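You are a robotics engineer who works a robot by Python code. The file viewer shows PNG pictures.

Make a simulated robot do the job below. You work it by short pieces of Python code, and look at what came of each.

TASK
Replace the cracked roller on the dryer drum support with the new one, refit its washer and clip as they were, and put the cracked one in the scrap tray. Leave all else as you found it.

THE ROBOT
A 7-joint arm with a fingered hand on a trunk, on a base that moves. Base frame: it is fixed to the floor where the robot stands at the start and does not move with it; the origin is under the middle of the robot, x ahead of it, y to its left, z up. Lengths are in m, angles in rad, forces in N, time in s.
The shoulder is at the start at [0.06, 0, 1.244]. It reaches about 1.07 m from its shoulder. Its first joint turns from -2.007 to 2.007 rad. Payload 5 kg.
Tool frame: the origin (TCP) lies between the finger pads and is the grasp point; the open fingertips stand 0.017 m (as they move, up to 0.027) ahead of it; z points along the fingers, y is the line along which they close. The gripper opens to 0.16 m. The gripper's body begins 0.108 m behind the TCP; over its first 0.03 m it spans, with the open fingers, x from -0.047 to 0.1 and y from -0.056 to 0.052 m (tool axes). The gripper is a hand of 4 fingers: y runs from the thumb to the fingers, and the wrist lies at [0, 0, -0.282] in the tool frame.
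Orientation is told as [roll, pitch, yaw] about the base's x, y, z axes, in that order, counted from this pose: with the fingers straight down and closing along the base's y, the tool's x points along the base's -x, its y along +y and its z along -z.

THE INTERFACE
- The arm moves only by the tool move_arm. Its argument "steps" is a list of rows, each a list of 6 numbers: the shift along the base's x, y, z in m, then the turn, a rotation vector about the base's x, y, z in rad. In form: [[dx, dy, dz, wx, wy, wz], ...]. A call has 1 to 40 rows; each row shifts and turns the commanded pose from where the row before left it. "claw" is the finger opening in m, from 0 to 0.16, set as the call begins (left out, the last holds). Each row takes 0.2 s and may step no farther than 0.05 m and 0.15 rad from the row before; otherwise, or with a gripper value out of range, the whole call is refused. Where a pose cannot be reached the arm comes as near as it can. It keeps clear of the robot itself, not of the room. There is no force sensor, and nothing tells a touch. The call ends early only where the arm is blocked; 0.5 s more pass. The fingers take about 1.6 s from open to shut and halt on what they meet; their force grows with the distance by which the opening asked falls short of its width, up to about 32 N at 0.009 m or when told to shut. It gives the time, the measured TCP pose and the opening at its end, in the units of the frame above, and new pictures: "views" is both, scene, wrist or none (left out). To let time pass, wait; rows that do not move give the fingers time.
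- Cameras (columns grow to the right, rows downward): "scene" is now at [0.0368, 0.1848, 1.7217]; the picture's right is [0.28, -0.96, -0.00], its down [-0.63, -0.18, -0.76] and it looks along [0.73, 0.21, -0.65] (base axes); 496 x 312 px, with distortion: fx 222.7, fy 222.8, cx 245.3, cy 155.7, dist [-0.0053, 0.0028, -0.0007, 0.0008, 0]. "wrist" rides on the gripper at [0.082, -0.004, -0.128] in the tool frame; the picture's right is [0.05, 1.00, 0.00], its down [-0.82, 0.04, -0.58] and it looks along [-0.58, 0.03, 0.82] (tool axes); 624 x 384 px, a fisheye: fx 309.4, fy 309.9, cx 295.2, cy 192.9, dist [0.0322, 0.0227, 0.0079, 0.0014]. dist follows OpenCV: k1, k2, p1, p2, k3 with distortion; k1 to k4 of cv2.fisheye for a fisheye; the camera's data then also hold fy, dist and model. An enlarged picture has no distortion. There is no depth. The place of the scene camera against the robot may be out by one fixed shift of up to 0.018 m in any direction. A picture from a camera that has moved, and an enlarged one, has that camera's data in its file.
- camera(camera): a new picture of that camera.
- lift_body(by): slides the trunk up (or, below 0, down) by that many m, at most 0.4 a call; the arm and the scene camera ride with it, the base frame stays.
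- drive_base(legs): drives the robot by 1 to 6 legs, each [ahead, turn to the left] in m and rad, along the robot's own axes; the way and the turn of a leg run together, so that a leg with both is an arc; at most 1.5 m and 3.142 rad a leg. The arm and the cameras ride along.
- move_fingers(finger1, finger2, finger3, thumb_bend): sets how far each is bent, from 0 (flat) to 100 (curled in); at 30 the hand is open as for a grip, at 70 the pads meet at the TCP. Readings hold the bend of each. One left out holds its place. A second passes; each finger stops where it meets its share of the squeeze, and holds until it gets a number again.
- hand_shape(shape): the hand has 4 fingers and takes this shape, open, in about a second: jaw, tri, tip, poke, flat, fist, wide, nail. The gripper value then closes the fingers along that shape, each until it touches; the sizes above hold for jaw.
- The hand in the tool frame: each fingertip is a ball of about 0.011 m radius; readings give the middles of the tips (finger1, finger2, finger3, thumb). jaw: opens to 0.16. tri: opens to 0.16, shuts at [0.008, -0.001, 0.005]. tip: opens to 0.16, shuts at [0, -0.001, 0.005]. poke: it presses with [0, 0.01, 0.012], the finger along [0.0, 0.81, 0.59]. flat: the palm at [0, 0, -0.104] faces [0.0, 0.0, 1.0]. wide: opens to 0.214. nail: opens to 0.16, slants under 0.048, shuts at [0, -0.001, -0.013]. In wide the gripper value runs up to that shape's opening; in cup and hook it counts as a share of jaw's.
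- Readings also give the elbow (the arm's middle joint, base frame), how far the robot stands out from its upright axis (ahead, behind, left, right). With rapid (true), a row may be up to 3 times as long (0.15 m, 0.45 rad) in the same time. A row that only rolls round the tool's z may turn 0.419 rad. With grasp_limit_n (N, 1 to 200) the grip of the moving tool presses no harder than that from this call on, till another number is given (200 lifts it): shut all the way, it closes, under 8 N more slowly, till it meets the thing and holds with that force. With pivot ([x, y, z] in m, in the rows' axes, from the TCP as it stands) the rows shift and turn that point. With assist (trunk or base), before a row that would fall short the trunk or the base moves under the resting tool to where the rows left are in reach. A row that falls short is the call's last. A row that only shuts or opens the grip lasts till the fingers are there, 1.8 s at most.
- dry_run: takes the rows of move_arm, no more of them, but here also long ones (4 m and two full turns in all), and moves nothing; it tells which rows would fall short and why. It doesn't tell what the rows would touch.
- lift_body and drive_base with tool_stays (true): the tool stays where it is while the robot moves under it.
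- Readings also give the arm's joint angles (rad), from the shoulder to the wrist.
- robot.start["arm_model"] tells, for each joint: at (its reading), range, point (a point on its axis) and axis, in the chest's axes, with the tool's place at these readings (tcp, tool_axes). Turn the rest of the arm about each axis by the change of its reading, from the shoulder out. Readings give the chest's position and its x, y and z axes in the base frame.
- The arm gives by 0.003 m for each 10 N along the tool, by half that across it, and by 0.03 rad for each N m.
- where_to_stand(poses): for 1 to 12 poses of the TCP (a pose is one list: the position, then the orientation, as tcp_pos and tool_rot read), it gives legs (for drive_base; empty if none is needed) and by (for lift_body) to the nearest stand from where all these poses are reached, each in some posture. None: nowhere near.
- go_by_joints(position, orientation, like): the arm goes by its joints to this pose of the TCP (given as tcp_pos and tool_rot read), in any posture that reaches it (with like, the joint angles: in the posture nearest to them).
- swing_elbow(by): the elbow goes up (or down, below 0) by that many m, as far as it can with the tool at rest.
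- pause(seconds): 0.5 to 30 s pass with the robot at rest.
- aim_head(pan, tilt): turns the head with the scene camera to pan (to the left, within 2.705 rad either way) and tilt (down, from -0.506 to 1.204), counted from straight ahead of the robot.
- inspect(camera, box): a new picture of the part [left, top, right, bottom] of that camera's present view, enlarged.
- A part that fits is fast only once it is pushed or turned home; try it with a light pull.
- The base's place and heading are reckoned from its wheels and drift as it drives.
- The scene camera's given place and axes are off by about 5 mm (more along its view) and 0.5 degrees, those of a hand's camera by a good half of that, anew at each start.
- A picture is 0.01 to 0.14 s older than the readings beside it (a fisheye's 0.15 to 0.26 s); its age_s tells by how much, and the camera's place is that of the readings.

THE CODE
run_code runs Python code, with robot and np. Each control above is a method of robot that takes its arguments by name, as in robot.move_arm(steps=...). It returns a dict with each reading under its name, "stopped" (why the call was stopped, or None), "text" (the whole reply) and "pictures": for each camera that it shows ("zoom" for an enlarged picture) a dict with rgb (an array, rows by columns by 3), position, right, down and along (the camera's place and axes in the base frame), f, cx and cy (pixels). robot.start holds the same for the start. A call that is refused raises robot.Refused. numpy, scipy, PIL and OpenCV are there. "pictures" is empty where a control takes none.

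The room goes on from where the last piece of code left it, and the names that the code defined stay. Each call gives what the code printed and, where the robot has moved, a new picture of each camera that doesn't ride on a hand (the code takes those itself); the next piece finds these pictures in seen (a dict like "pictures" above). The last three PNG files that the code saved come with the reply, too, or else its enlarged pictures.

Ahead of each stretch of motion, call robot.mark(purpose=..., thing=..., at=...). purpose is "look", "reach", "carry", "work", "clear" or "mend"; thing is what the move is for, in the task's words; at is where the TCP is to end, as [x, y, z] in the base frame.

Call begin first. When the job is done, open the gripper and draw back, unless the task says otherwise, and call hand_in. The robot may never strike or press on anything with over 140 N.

Request:
begin()

```text
The code runs in /workdir/runs/start0.
t: 0.0
tcp_pos: [0.5509, -0.3585, 1.1]
tool_rot: [0.0, 0.0, -0.001]
gripper_width: 0.1599
shape: jaw
bend: [30.0, 30.0, 30.0, 30.0]
fingertips: [[0.0303, 0.0893, 0.0069], [0.0, 0.0905, 0.0074], [-0.0297, 0.09, 0.007], [0.0006, -0.0915, 0.0038]]
joint angles: [1.044, 0.663, 0.604, 1.506, -0.764, 1.293, -2.286]
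elbow: [0.212, -0.2171, 1.528]
trunk travel left (down, up): [-0.853, 0.137]
robot x, y, heading: [-0.0007, 0.0034, -0.002]
stands out: [0.617, 0.302, 0.345, 0.466]
chest position: [-0.0001, -0.0005, 1.2428]
chest axes: [[1.0, 0.0, 0.0], [0.0, 1.0, 0.0001], [0.0, -0.0001, 1.0]]
head pan, tilt: [0.286, 0.712]
at 0 s; pictures: scene
```

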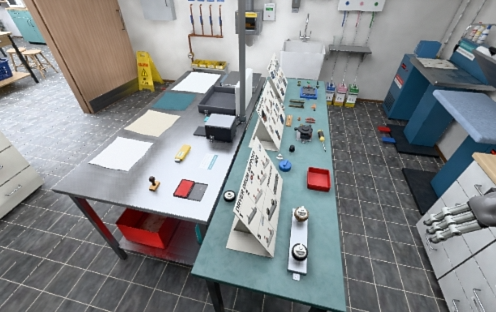

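```python
import numpy as np, cv2, json
from PIL import Image
print(robot.start.keys())
for k,v in robot.start.items():
    if k not in('pictures',): print(k, v)
p=robot.start['pictures']['scene']
print({k:v for k,v in p.items() if k!='rgb'})
r=robot.inspect(camera='scene', box=[250,190,350,290])
print(r['text'])
r=robot.inspect(camera='scene', box=[250,120,350,200])
r=robot.inspect(camera='scene', box=[190,160,290,240])
```

```text
dict_keys(['stopped', 'text', 't', 'tcp_pos', 'tool_rot', 'gripper_width', 'shape', 'bend', 'fingertips', 'joint angles', 'elbow', 'trunk travel left (down, up)', 'robot x, y, heading', 'stands out', 'chest position', 'chest axes', 'head pan, tilt', 'pictures', 'arm_model'])
stopped None
text t: 0.0
tcp_pos: [0.5509, -0.3585, 1.1]
tool_rot: [0.0, 0.0, -0.001]
gripper_width: 0.1599
shape: jaw
bend: [30.0, 30.0, 30.0, 30.0]
fingertips: [[0.0303, 0.0893, 0.0069], [0.0, 0.0905, 0.0074], [-0.0297, 0.09, 0.007], [0.0006, -0.0915, 0.0038]]
joint angles: [1.044, 0.663, 0.604, 1.506, -0.764, 1.293, -2.286]
elbow: [0.212, -0.2171, 1.528]
trunk travel left (down, up): [-0.853, 0.137]
robot x, y, heading: [-0.0007, 0.0034, -0.002]
stands out: [0.617, 0.302, 0.345, 0.466]
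chest position: [-0.0001, -0.0005, 1.2428]
chest axes: [[1.0, 0.0, 0.0], [0.0, 1.0, 0.0001], [0.0, -0.0001, 1.0]]
head pan, tilt: [0.286, 0.712]
t 0.0
tcp_pos [0.5509, -0.3585, 1.1]
tool_rot [0.0, 0.0, -0.001]
gripper_width 0.1599
shape jaw
bend [30.0, 30.0, 30.0, 30.0]
fingertips [[0.0303, 0.0893, 0.0069], [0.0, 0.0905, 0.0074], [-0.0297, 0.09, 0.007], [0.0006, -0.0915, 0.0038]]
joint angles [1.044, 0.663, 0.604, 1.506, -0.764, 1.293, -2.286]
elbow [0.212, -0.2171, 1.528]
trunk travel left (down, up) [-0.853, 0.137]
robot x, y, heading [-0.0007, 0.0034, -0.002]
stands out [0.617, 0.302, 0.345, 0.466]
chest position [-0.0001, -0.0005, 1.2428]
chest axes [[1.0, 0.0, 0.0], [0.0, 1.0, 0.0001], [0.0, -0.0001, 1.0]]
head pan, tilt [0.286, 0.712]
arm_model {'at': [1.04406, 0.66305, 0.60441, 1.50674, -0.76463, 1.29416, -2.28551], 'range': [[-1.95477, 1.95477], [-0.31416, 2.70526], [-2.56563, 2.56563], [0.03491, 2.56563], [-2.86234, 2.86234], [-2.86234, 2.86234], [-3.00197, 3.00197]], 'point': [[0.0599, 0.0001, -0.0999], [0.0599, 0.0001, 0.0001], [0.0958, -0.0616, 0.0916], [0.2119, -0.2166, 0.285], [0.3272, -0.2757, 0.2602], [0.5505, -0.3581, 0.1385], [0.5505, -0.3581, 0.0685]], 'axis': [[0.0, -0.0001, -1.0], [0.8644, 0.5027, 0.0], [0.3094, -0.532, 0.7882], [0.4861, 0.8009, 0.3497], [0.8354, -0.3084, -0.4549], [0.5678, 0.6539, -0.5], [0.0002, 0.0002, -1.0]], 'slides': [False, False, False, False, False, False, False], 'tcp': [0.5506, -0.3581, -0.1432], 'tool_axes': [[-1.0, 0.0003, -0.0002], [0.0003, 1.0, 0.0002], [0.0002, 0.0002, -1.0]]}
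{'position': array([0.0368, 0.1848, 1.7217]), 'right': array([ 2.822e-01, -9.594e-01, -1.000e-04]), 'down': array([-0.6264, -0.1841, -0.7575]), 'along': array([ 0.7267,  0.2138, -0.6529]), 'f': 222.7, 'cx': 245.3, 'cy': 155.7, 'fy': 222.8, 'dist': array([-0.0053,  0.0028, -0.0007,  0.0008,  0.    ]), 'model': 'radial', 'age_s': 0.101}
3.10 times; it has an f, cx and cy of its own
at 0 s; pictures: 002_zoom.png, 003_zoom.png, 004_zoom.png
```

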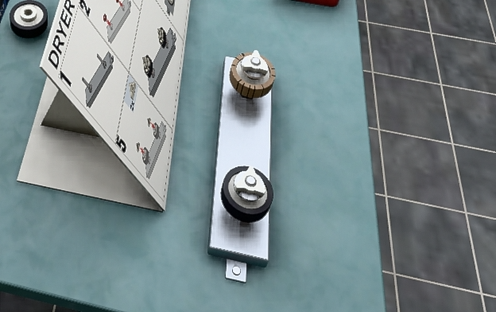

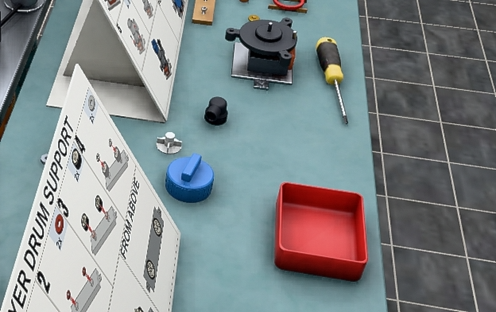

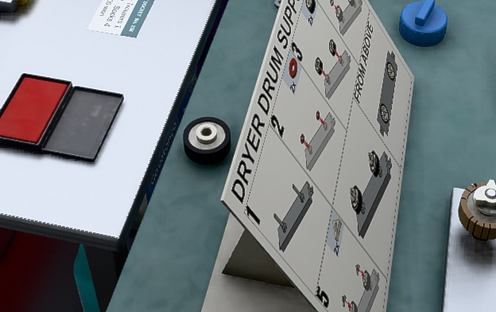

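```python
def zoom(cam, box, name=None, up=2):
    r=robot.inspect(camera=cam, box=[int(b) for b in box])
    p=r['pictures']['zoom']
    if name:
        im=Image.fromarray(p['rgb'])
        im=im.resize((im.width*up, im.height*up), Image.LANCZOS)
        im.save(name)
    return p
z1=zoom('scene',[280,198,322,232],'a.png')
z2=zoom('scene',[278,234,320,284],'b.png')
z3=zoom('scene',[225,135,290,260],'c.png',3)
print({k:v for k,v in z1.items() if k!='rgb'}, z1['rgb'].shape, z3['rgb'].shape)
```

```text
{'position': array([0.0368, 0.1848, 1.7217]), 'right': array([ 2.822e-01, -9.594e-01, -1.000e-04]), 'down': array([-0.6264, -0.1841, -0.7575]), 'along': array([ 0.7267,  0.2138, -0.6529]), 'f': 2039.3, 'cx': -262.3, 'cy': -387.5, 'age_s': 0.101} (312, 496, 3) (312, 496, 3)
at 0 s; pictures: a.png, b.png, c.png
```

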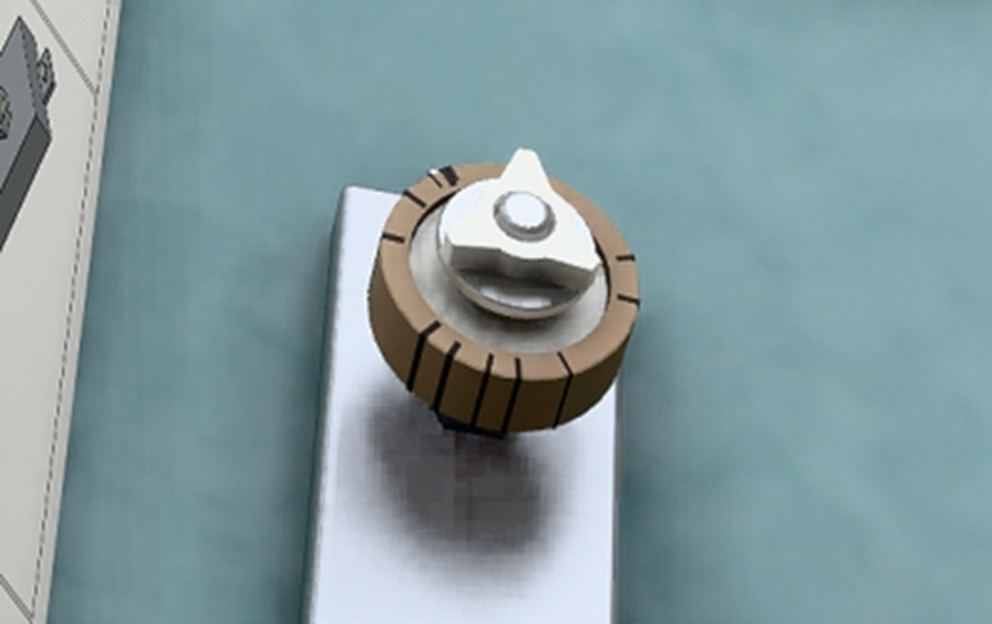

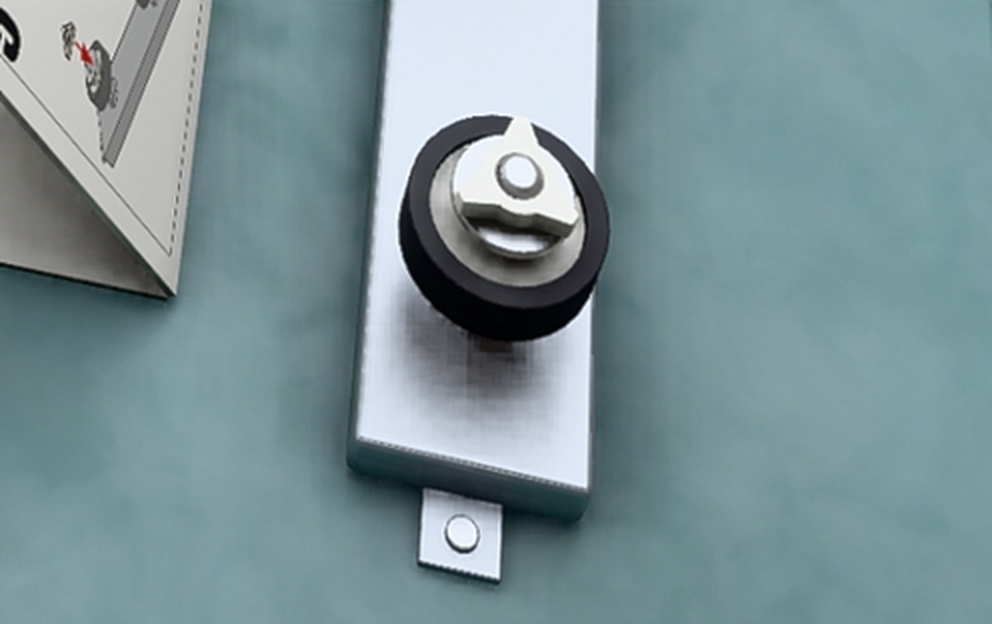

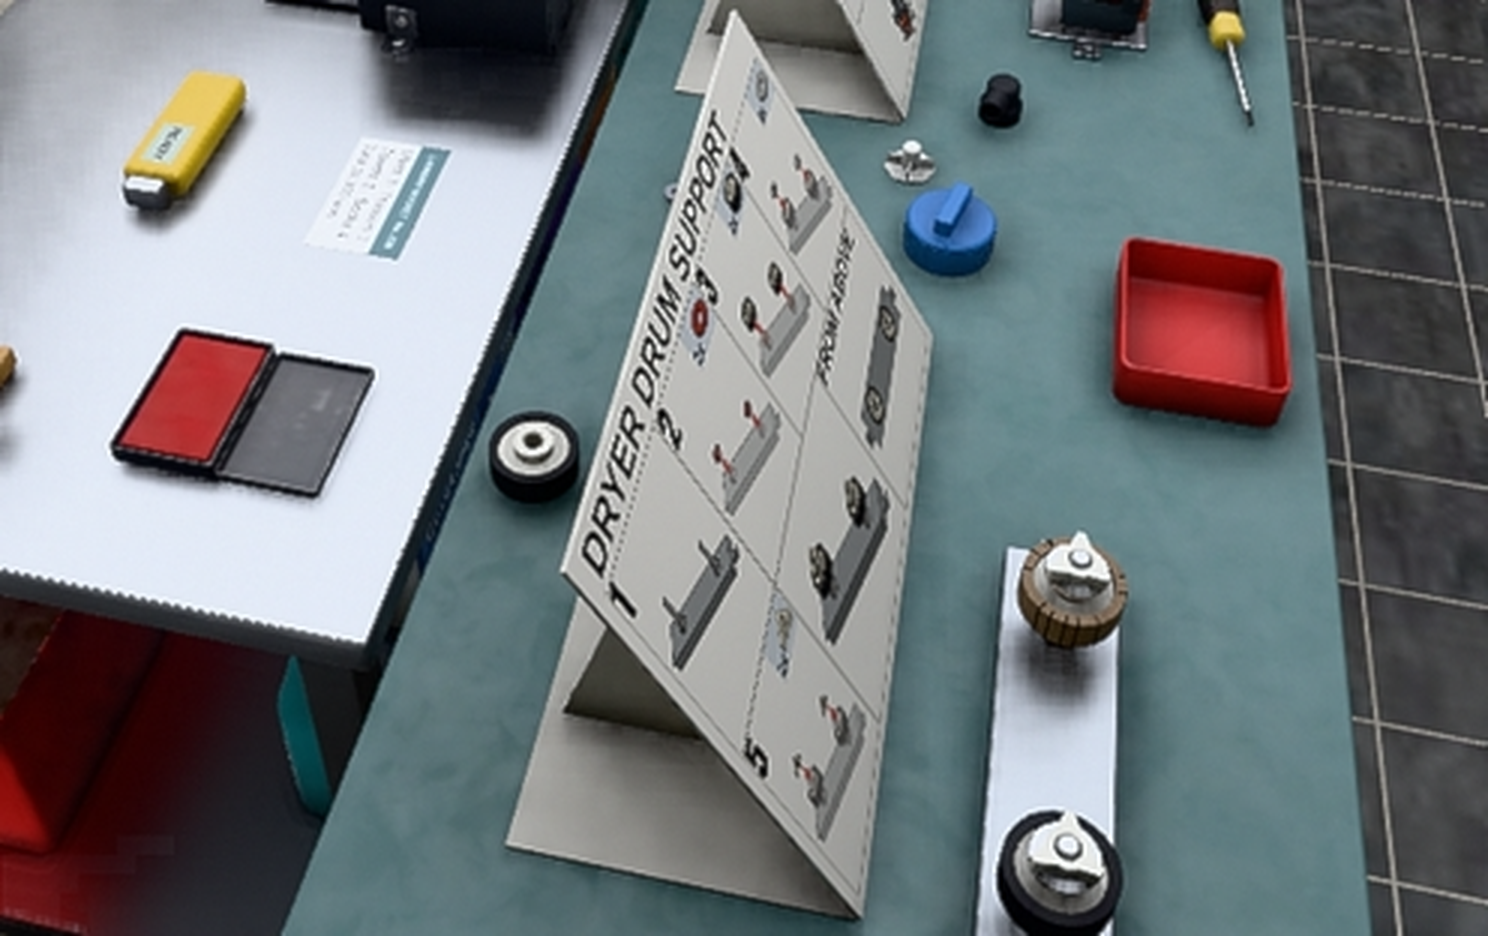

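```python
S0=robot.start['pictures']['scene']
def ray(p,u,v):
    # pixel -> direction in base
    if p.get('model')=='radial':
        K=np.array([[p['f'],0,p['cx']],[0,p.get('fy',p['f']),p['cy']],[0,0,1]])
        x,y=cv2.undistortPoints(np.array([[[u,v]]],float),K,np.array(p['dist'],float))[0,0]
    elif 'dist' in p and p.get('model') is not None:
        K=np.array([[p['f'],0,p['cx']],[0,p.get('fy',p['f']),p['cy']],[0,0,1]])
        x,y=cv2.fisheye.undistortPoints(np.array([[[u,v]]],float),K,np.array(p['dist'],float)[:4])[0,0]
    else:
        x=(u-p['cx'])/p['f']; y=(v-p['cy'])/p['f']
    d=np.array(p['along'])+x*np.array(p['right'])+y*np.array(p['down'])
    return d/np.linalg.norm(d)
def onz(p,u,v,z):
    d=ray(p,u,v); o=np.array(p['position']); t=(z-o[2])/d[2]; return o+t*d
def proj(p,X):
    X=np.atleast_2d(np.array(X,float))-np.array(p['position'])
    c=np.stack([X@np.array(p['right']),X@np.array(p['down']),X@np.array(p['along'])],1)
    if p.get('model')=='radial':
        K=np.array([[p['f'],0,p['cx']],[0,p.get('fy',p['f']),p['cy']],[0,0,1]])
        return cv2.projectPoints(c,np.zeros(3),np.zeros(3),K,np.array(p['dist'],float))[0][:,0]
    elif 'dist' in p and p.get('model') is not None:
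        K=np.array([[p['f'],0,p['cx']],[0,p.get('fy',p['f']),p['cy']],[0,0,1]])
        return cv2.fisheye.projectPoints(c.reshape(-1,1,3),np.zeros(3),np.zeros(3),K,np.array(p['dist'],float)[:4])[0][:,0]
    return np.stack([p['cx']+p['f']*c[:,0]/c[:,2],p['cy']+p['f']*c[:,1]/c[:,2]],1)
# mosaic of card
def mosaic(cam, boxes, P):
    return [zoom(cam,b) for b in boxes]
tiles=[zoom('scene',[u,v,u+62,v+39]) for u in (228,) for v in (135,165,195,225)]
# card corners in z3 (3x)
cs=np.array([[563,571],[733,10],[933,335],[862,917]])/3.
dirs=[ray(z3,*c) for c in cs]
nrm=np.array([[d@z3['right']/(d@z3['along']), d@z3['down']/(d@z3['along'])] for d in dirs])
W,H=1400,900
Hm=cv2.getPerspectiveTransform(np.float32([[0,0],[W,0],[W,H],[0,H]]),np.float32(nrm))
out=np.zeros((H,W,3),np.uint8)
for t in tiles:
    K=np.array([[t['f'],0,t['cx']],[0,t['f'],t['cy']],[0,0,1]])
    w=cv2.warpPerspective(t['rgb'],K@Hm,(W,H),flags=cv2.WARP_INVERSE_MAP|cv2.INTER_CUBIC)
    m=cv2.warpPerspective(np.ones(t['rgb'].shape[:2],np.uint8),K@Hm,(W,H),flags=cv2.WARP_INVERSE_MAP|cv2.INTER_NEAREST)
    m=cv2.erode(m,np.ones((7,7),np.uint8))
    out[m>0]=w[m>0]
Image.fromarray(out).save('a.png')
zn=zoom('scene',[212,184,248,208],'b.png')
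zf=zoom('scene',[250,70,350,140],'c.png',3)
```

```text
at 0 s; pictures: a.png, b.png, c.png
```

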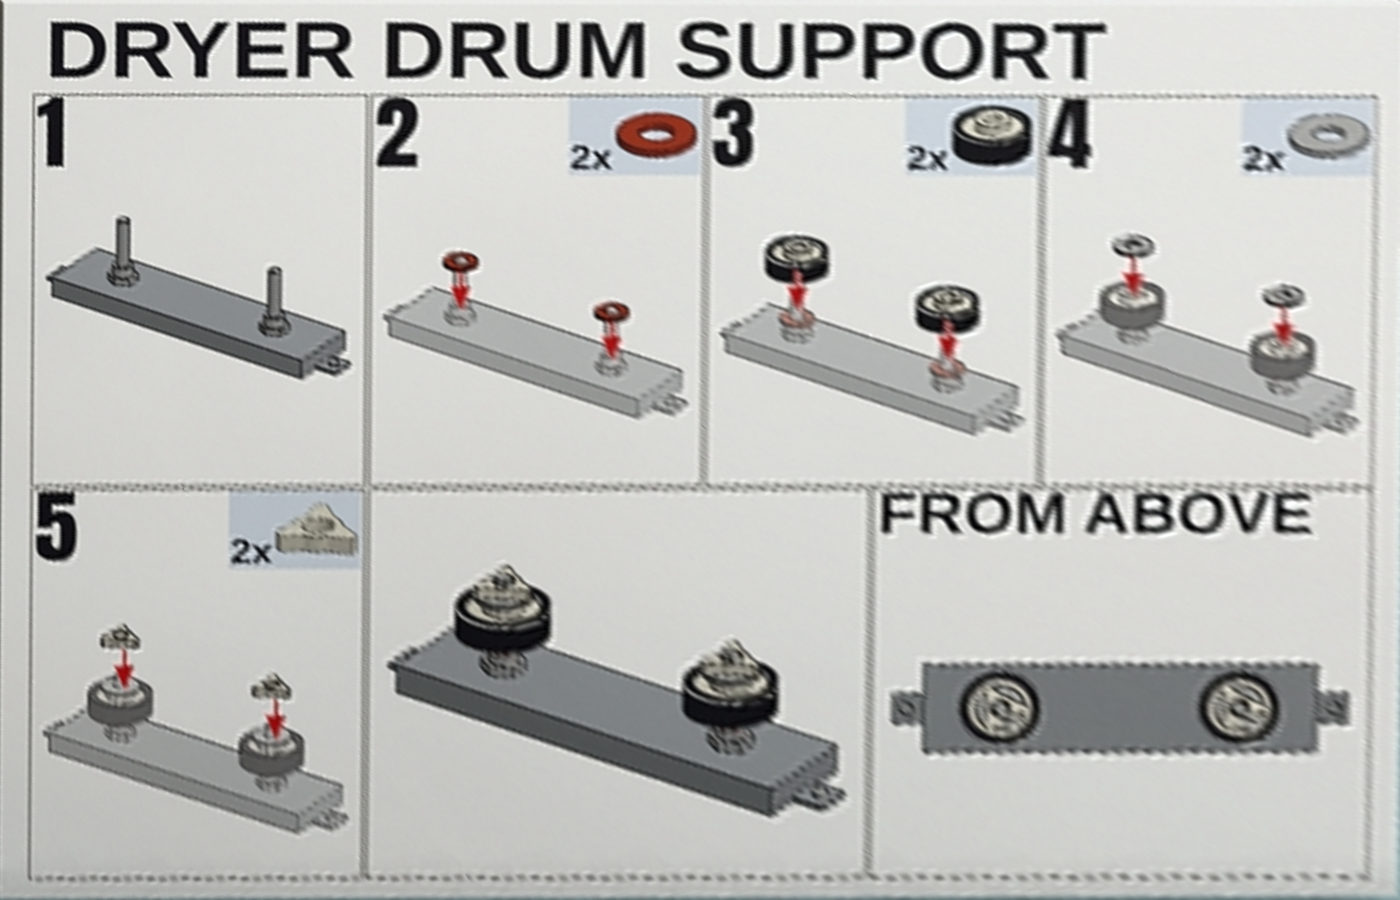

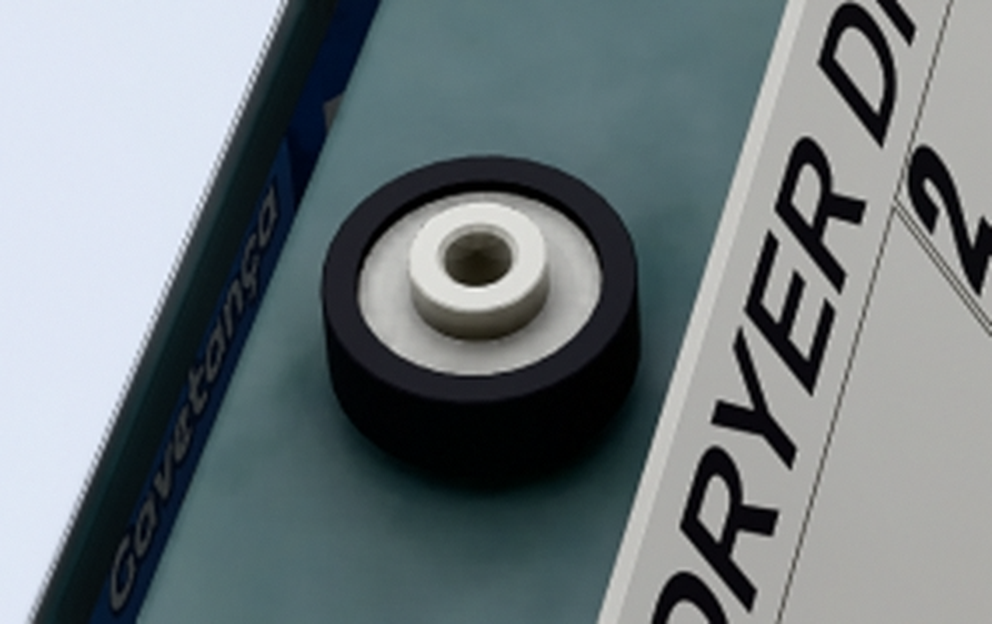

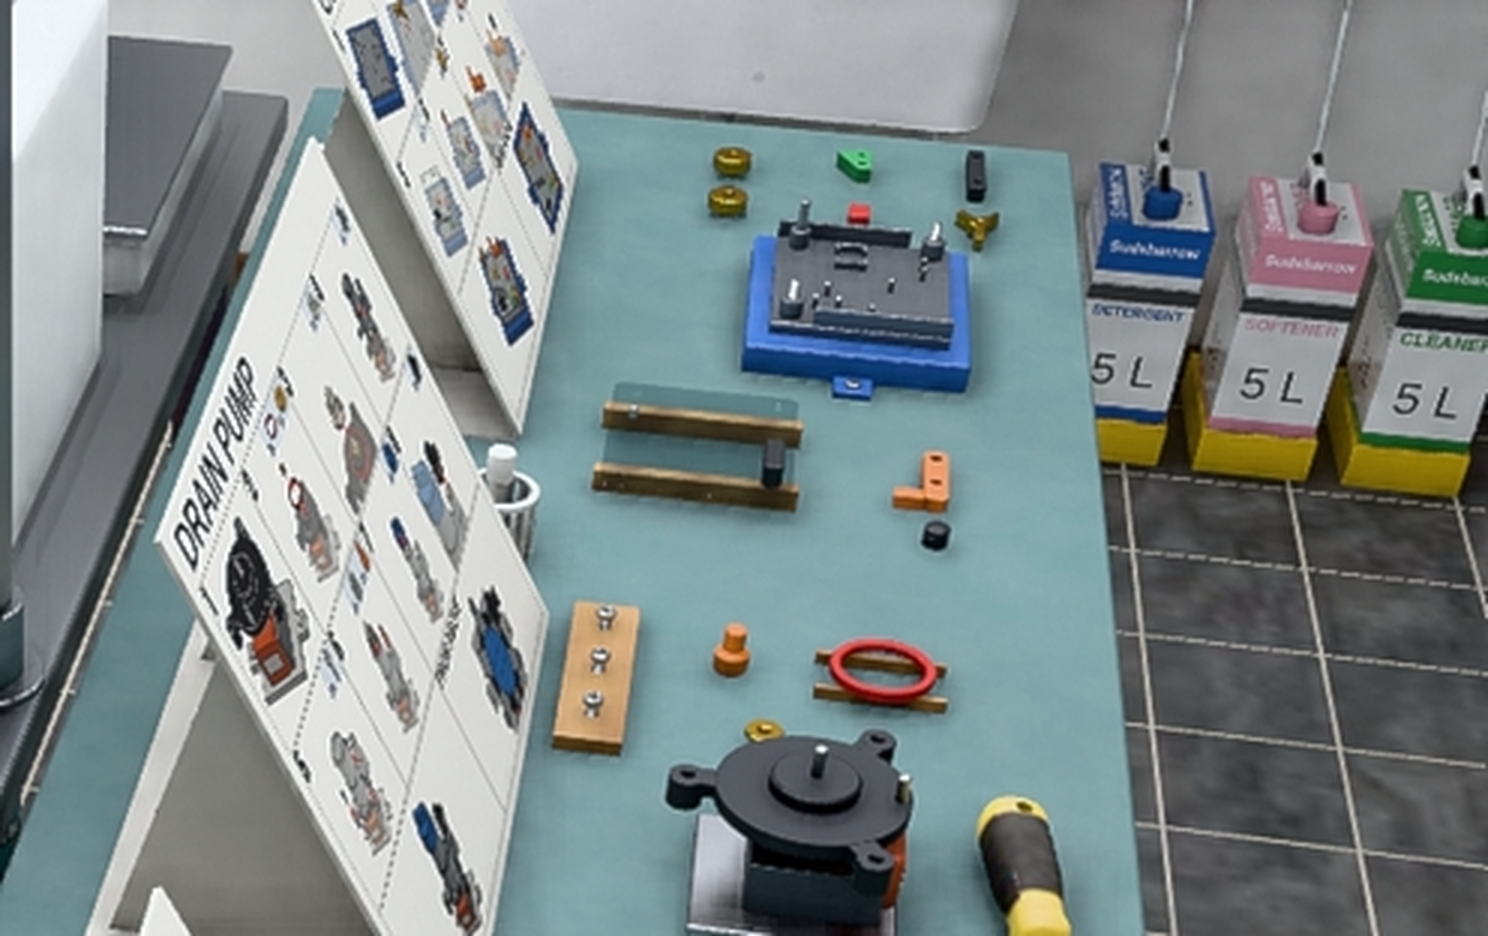

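```python
r=robot.camera(camera='wrist'); W0=r['pictures']['wrist']
print({k:v for k,v in W0.items() if k!='rgb'})
def save(p,name,up=2):
    im=Image.fromarray(p['rgb']); im=im.resize((int(im.width*up), int(im.height*up)), Image.LANCZOS); im.save(name)
save(W0,'a.png')
```

```text
{'position': array([ 0.4682, -0.363 ,  1.2301]), 'right': array([-5.150e-02,  9.987e-01,  1.000e-04]), 'down': array([0.8151, 0.0419, 0.5779]), 'along': array([ 0.5771,  0.0298, -0.8161]), 'f': 309.4, 'cx': 295.2, 'cy': 192.9, 'fy': 309.9, 'dist': array([0.0322, 0.0227, 0.0079, 0.0014]), 'model': 'fisheye', 'age_s': 0.201}
at 0 s; pictures: a.png
```

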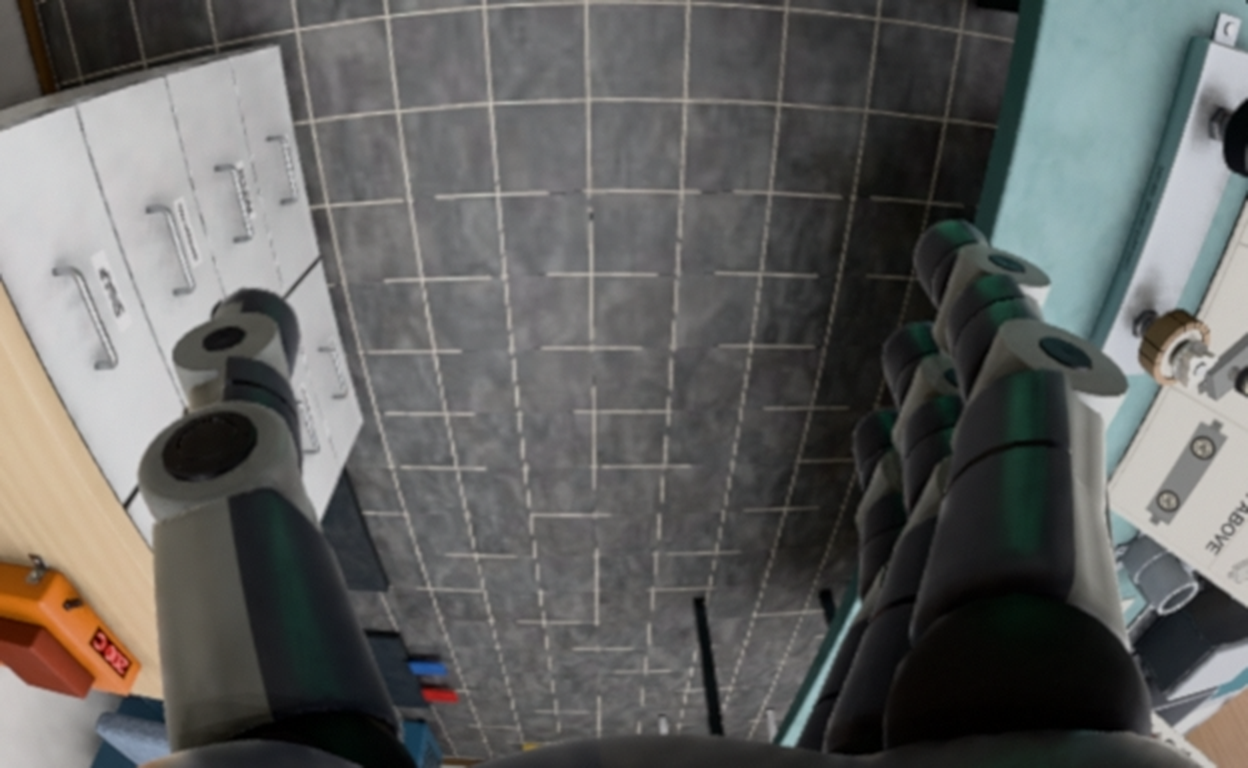

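```python
w1=zoom('wrist',[555,145,623,205],'a.png')
w2=zoom('wrist',[570,0,623,90],'b.png')
print({k:v for k,v in w1.items() if k!='rgb'},w1['rgb'].shape)
print({k:v for k,v in w2.items() if k!='rgb'})
```

```text
{'position': array([ 0.4682, -0.363 ,  1.2301]), 'right': array([-5.150e-02,  9.987e-01,  1.000e-04]), 'down': array([0.8151, 0.0419, 0.5779]), 'along': array([ 0.5771,  0.0298, -0.8161]), 'f': 1241.5, 'cx': -1310.8, 'cy': 417.8, 'age_s': 0.201} (624, 624, 3)
{'position': array([ 0.4682, -0.363 ,  1.2301]), 'right': array([-5.150e-02,  9.987e-01,  1.000e-04]), 'down': array([0.8151, 0.0419, 0.5779]), 'along': array([ 0.5771,  0.0298, -0.8161]), 'f': 367.6, 'cx': -164.4, 'cy': 788.0, 'age_s': 0.201}
at 0 s; pictures: a.png, b.png
```

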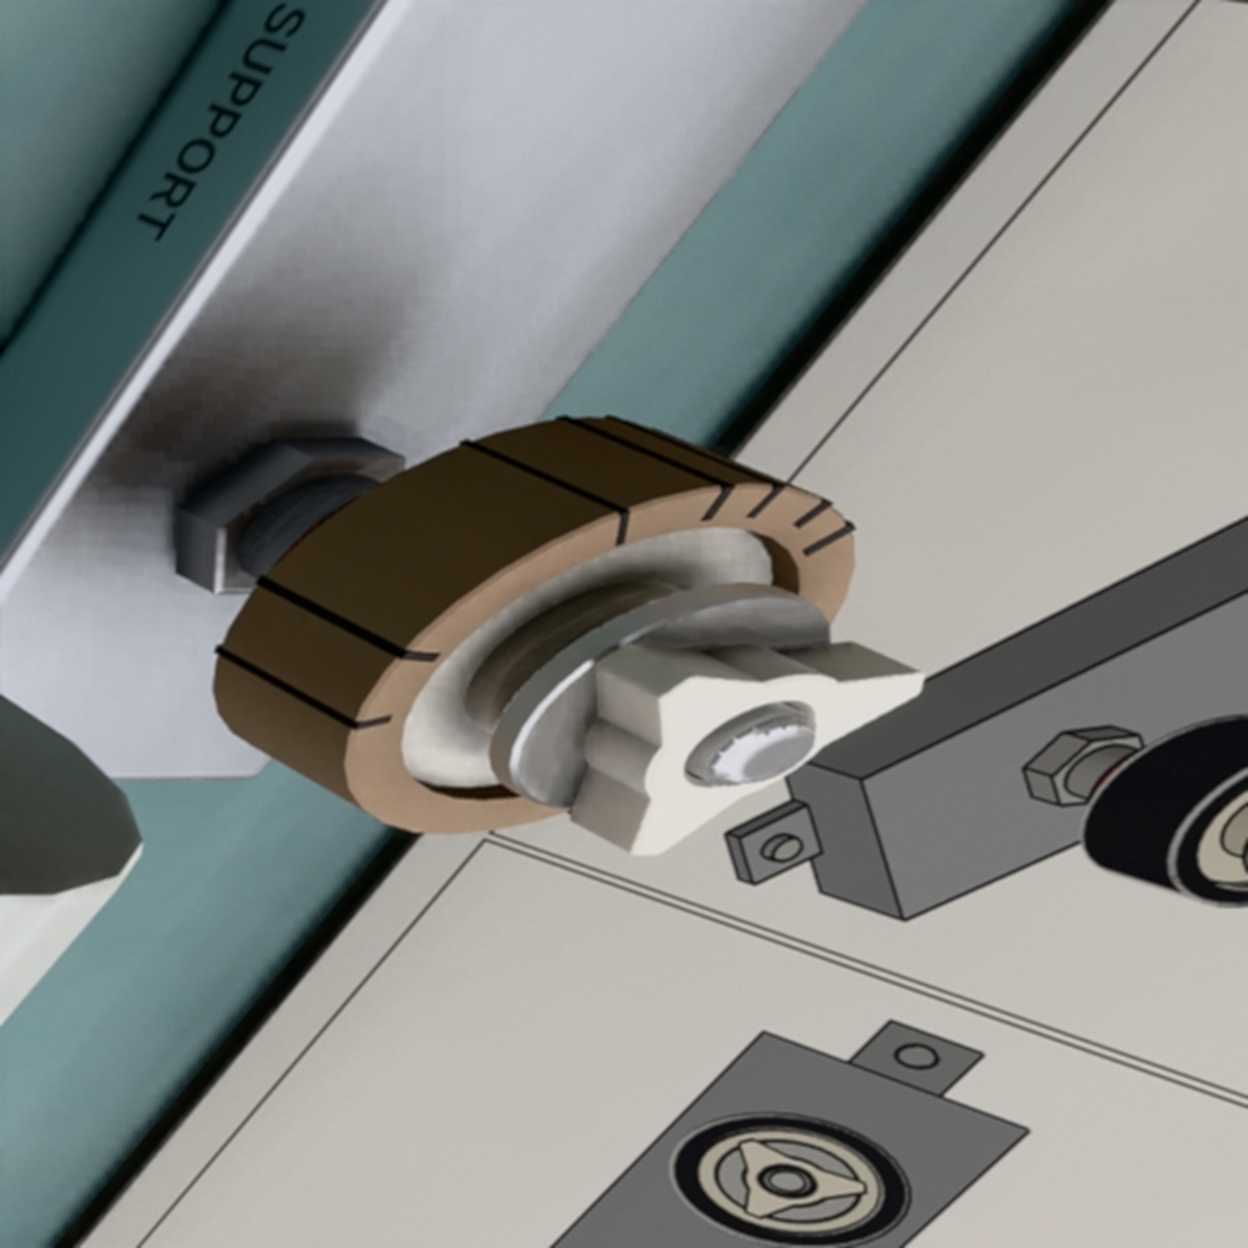

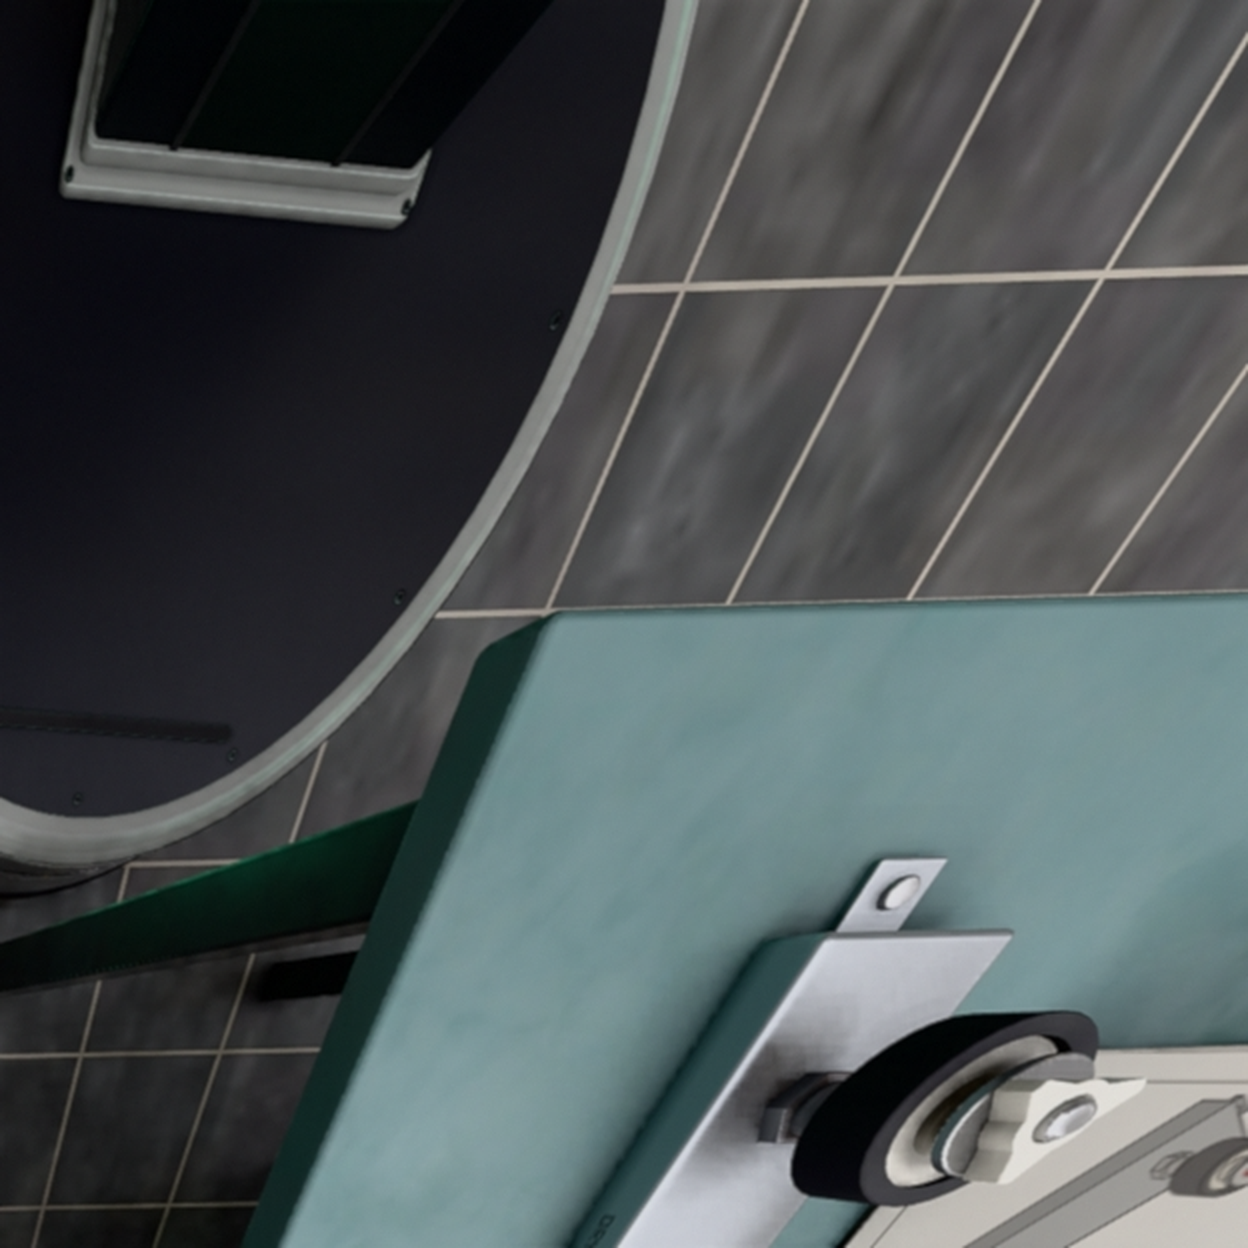

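```python
def tri(obs):
    A=np.zeros((3,3));b=np.zeros(3);L=[]
    for p,u,v in obs:
        d=ray(p,u,v);o=np.array(p['position']);M=np.eye(3)-np.outer(d,d);A+=M;b+=M@o;L.append((M,o))
    X=np.linalg.solve(A,b)
    return X,[round(float(np.linalg.norm(M@(X-o))),4) for M,o in L]
np.set_printoptions(precision=4,suppress=True)
def h(p,u,v,s=2): return (p,(u+.5)/s-.5,(v+.5)/s-.5)
print('shaft cracked',tri([h(z1,524,211),h(w1,765,749)]))
print('shaft good',tri([h(z2,519,173),h(w2,1069,1117)]))
print('bolt',tri([h(z2,462,532),h(w2,902,891)]))
print('plate nr',tri([h(z2,588,490),h(w2,826,935)]))
print('plate nl',tri([h(z2,357,437),h(w2,1012,932)]))
print('plate nr bottom',tri([h(z2,582,520),h(w2,765,942)]))
print('tab nr',tri([h(z2,499,579),h(w2,880,859)]))
print('tab nl',tri([h(z2,419,562),h(w2,946,859)]))
print('clip tip far',tri([h(z1,525,151),h(w1,645,853)]))
print('clip tip left',tri([h(z1,447,238),h(w1,922,682)]))
print('clip tip right',tri([h(z1,598,262),h(w1,677,686)]))
```

```text
shaft cracked (array([0.6343, 0.113 , 0.9458]), [0.0031, 0.0031])
shaft good (array([0.4643, 0.1019, 0.9449]), [0.0041, 0.0041])
bolt (array([0.3978, 0.0971, 0.8579]), [0.0044, 0.0044])
plate nr (array([0.4136, 0.0646, 0.8717]), [0.0047, 0.0047])
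plate nl (array([0.4092, 0.1315, 0.8724]), [0.0045, 0.0045])
plate nr bottom (array([0.4133, 0.0633, 0.8538]), [0.004, 0.004])
tab nr (array([0.3893, 0.0848, 0.8541]), [0.0046, 0.0046])
tab nl (array([0.3877, 0.108 , 0.8548]), [0.004, 0.004])
clip tip far (array([0.6532, 0.1142, 0.9436]), [0.0028, 0.0028])
clip tip left (array([0.6238, 0.1288, 0.9436]), [0.0029, 0.0029])
clip tip right (array([0.6262, 0.0955, 0.944 ]), [0.0032, 0.0032])
at 0 s; pictures: none, as the robot has not moved
```

```python
ZT=0.852
def P3(u,v,z): return onz(*h(z3,u,v,3),z)
print('card front near',P3(862,917,ZT),'front far',P3(933,335,ZT),'back near',P3(507,845,ZT))
for z in (1.0,1.05,1.1,1.15): print(z,'ridge near',P3(563,571,z),'ridge far',P3(733,10,z))
print('new roller top',onz(*h(zn,479,257),ZT+0.03))
print('tray rim',[P3(u,v,ZT+0.04) for u,v in ((1125,238),(1283,258),(1290,397),(1117,370))])
print('tray bottom',[P3(u,v,ZT) for u,v in ((1280,425),(1114,400))])
print('bench corners',onz(S0,191,273,ZT),onz(S0,345,310,ZT), onz(*h(w2,555,613),ZT))
print('bench left edge',P3(285,935,ZT),P3(640,40,ZT))
print('bench right edge',P3(1368,935,ZT),P3(1283,0,ZT))
print('blue cap',P3(950,245,ZT+.01),'grey thing',P3(673,190,ZT))
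zz=zoom('scene',[180,230,350,312],'a.png',3)
zt=zoom('scene',[300,160,340,196],'b.png',2)
zg=zoom('scene',[228,146,262,168],'c.png',2)
```

```text
card front near [0.4503 0.1929 0.852 ] front far [0.8732 0.2236 0.852 ] back near [0.4346 0.3845 0.852 ]
1.0 ridge near [0.5124 0.3734 1.    ] ridge far [1.0148 0.4112 1.    ]
1.05 ridge near [0.4794 0.3603 1.05  ] ridge far [0.947  0.3955 1.05  ]
1.1 ridge near [0.4465 0.3472 1.1   ] ridge far [0.8793 0.3798 1.1   ]
1.15 ridge near [0.4135 0.3342 1.15  ] ridge far [0.8115 0.3642 1.15  ]
new roller top [0.6795 0.4544 0.882 ]
tray rim [array([0.9688, 0.104 , 0.892 ]), array([ 0.9795, -0.0057,  0.892 ]), array([ 0.8457, -0.011 ,  0.892 ]), array([0.8377, 0.0994, 0.892 ])]
tray bottom [array([ 0.857 , -0.0141,  0.852 ]), array([0.8479, 0.0951, 0.852 ])]
bench corners [0.3068 0.475  0.852 ] [ 0.3451 -0.0691  0.852 ] [ 0.3353 -0.0807  0.852 ]
bench left edge [0.3567 0.4783 0.852 ] [1.1493 0.5243 0.852 ]
bench right edge [ 0.5152 -0.0607  0.852 ] [ 1.3695 -0.0125  0.852 ]
blue cap [0.958  0.2256 0.862 ] grey thing [0.9695 0.4433 0.852 ]
at 0 s; pictures: a.png, b.png, c.png
```

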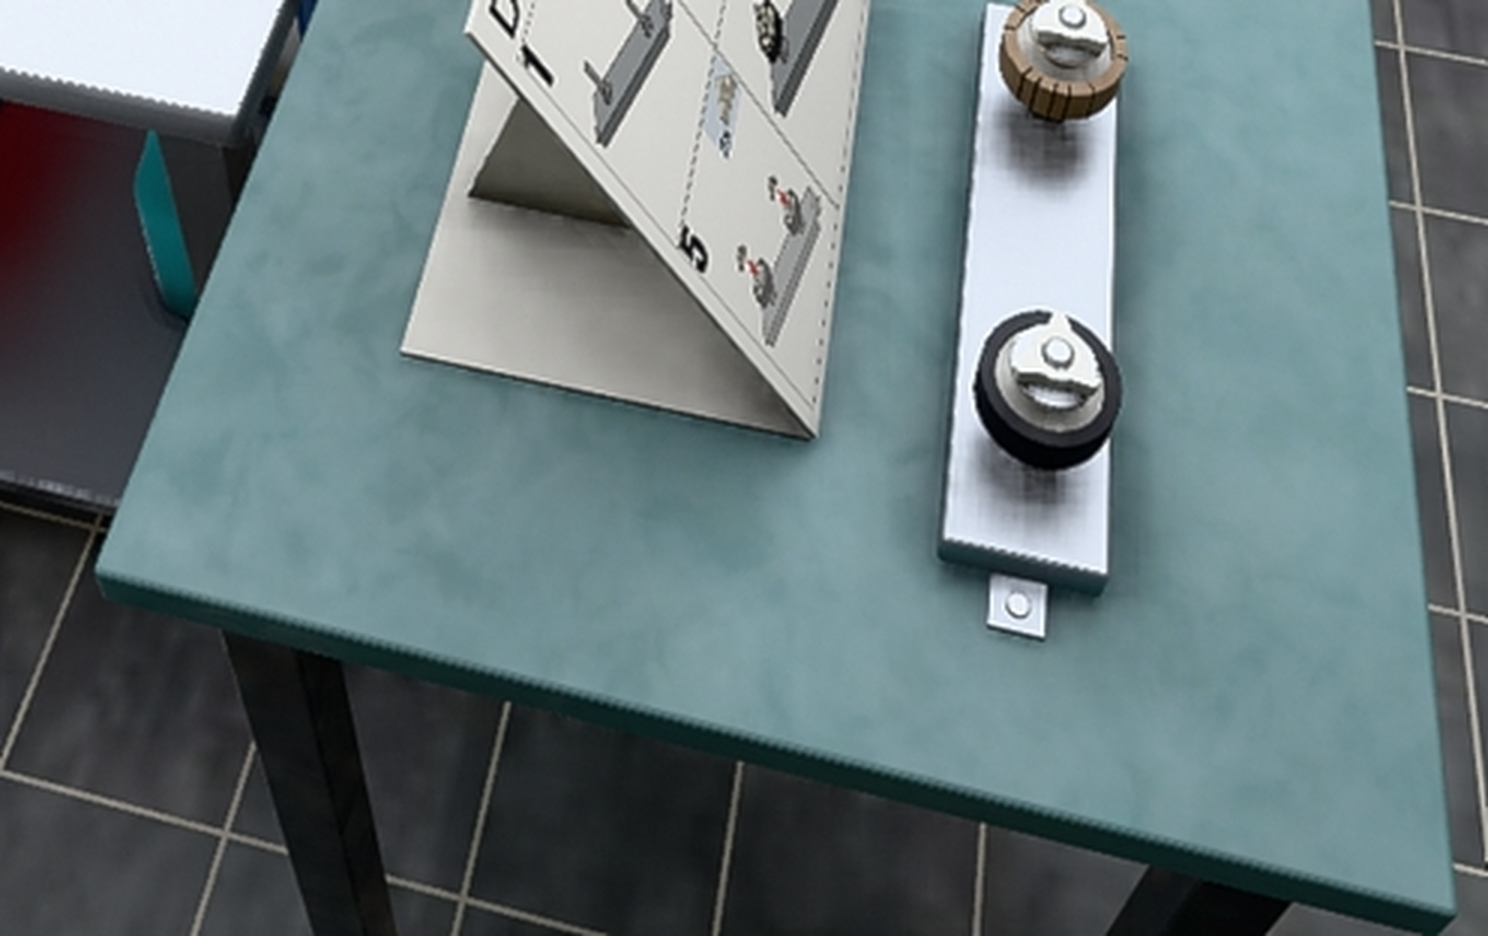

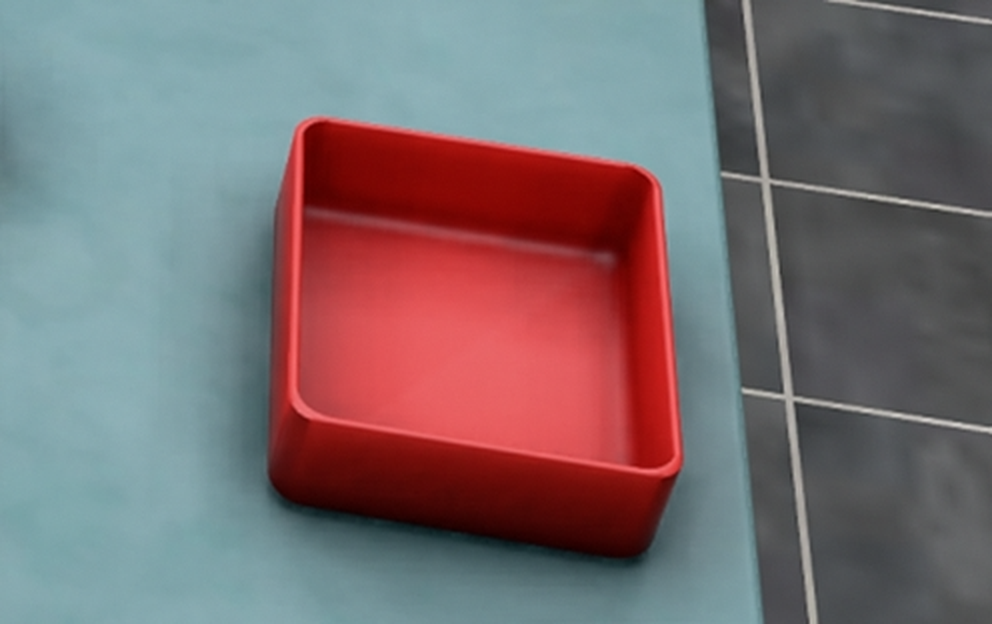

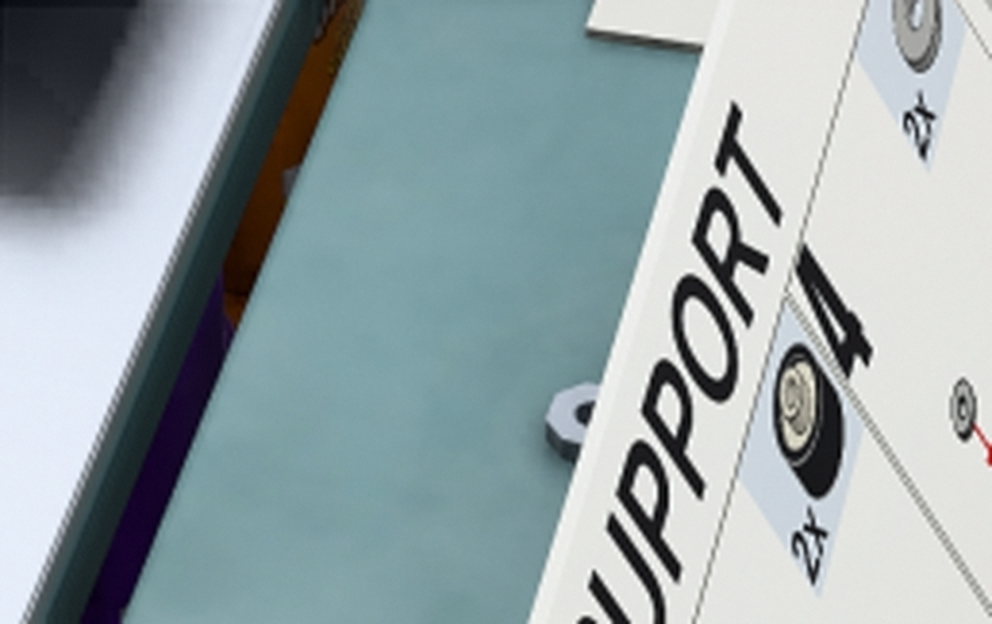

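```python
from scipy.spatial.transform import Rotation as Rot
from scipy.optimize import least_squares
R0=np.diag([-1.,1,-1])
def Rtool(rpy): return Rot.from_euler('xyz',rpy).as_matrix()@R0
def rpy_of(R): return Rot.from_matrix(R@R0.T).as_euler('xyz')
poses=[[0.634,0.113,0.945,0,0,-1.5],[0.68,0.454,0.872,0,0,-1.5],[0.91,0.045,0.88,0,0,-1.5],[0.68,0.454,1.17,0,0,-1.5]]
for ps in (poses,poses[:2],[poses[0],poses[1],poses[3]]):
    print(robot.where_to_stand(poses=ps)['text'])
print(robot.dry_run(steps=[[0.083,0.4715,-0.05,0,0,-1.5],[0,0,-0.1,0,0,0],[0,0,0.22,0,0,0],[0.046,0.341,0,0,0,0],[0,0,-0.298,0,0,0]])['text'])
# legs
def Pz(u,v,z): return onz(*h(zz,u,v,3),z)
print('rib', Pz(470,195,ZT), Pz(630,226,ZT))
# base rim from the wrist picture
for z in (0.1,0.2,0.3):
    print(z,[onz(*h(w2,u,v),z)[:2] for u,v in ((695,10),(610,295),(440,610),(230,800),(50,840))])
wl=zoom('wrist',[400,0,560,60],'a.png',2)
```

```text
legs: [[0.0, -0.321], [0.7115, 0.0], [0.0, 0.845]]
by: 0.0
legs: [[0.0, 1.107], [0.1677, 0.0], [0.0, -1.107]]
by: 0.0
legs: [[0.0, 1.107], [0.1677, 0.0], [0.0, -1.107]]
by: 0.0
would fall short: row 4 (row 4: the arm is stretched; short by 0.019 m and 0.0 rad; another posture of the arm reaches the last pose; with assist the robot looks for a place from which the rows are in reach)
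fingertips at the last pose, as now bent (base frame): [[0.767, 0.491, 0.865], [0.769, 0.461, 0.865], [0.772, 0.431, 0.866], [0.588, 0.448, 0.868]]
rib [0.5193 0.3801 0.852 ] [0.5255 0.2999 0.852 ]
0.1 [array([-0.2115,  0.3715]), array([-0.0955,  0.4002]), array([0.075 , 0.3674]), array([0.2124, 0.2264]), array([0.2528, 0.0434])]
0.2 [array([-0.1513,  0.3065]), array([-0.0456,  0.3327]), array([0.1098, 0.3028]), array([0.235 , 0.1743]), array([0.2718, 0.0075])]
0.3 [array([-0.0912,  0.2415]), array([0.0043, 0.2651]), array([0.1446, 0.2381]), array([0.2576, 0.1221]), array([ 0.2909, -0.0285])]
at 0 s; pictures: scene, a.png
```

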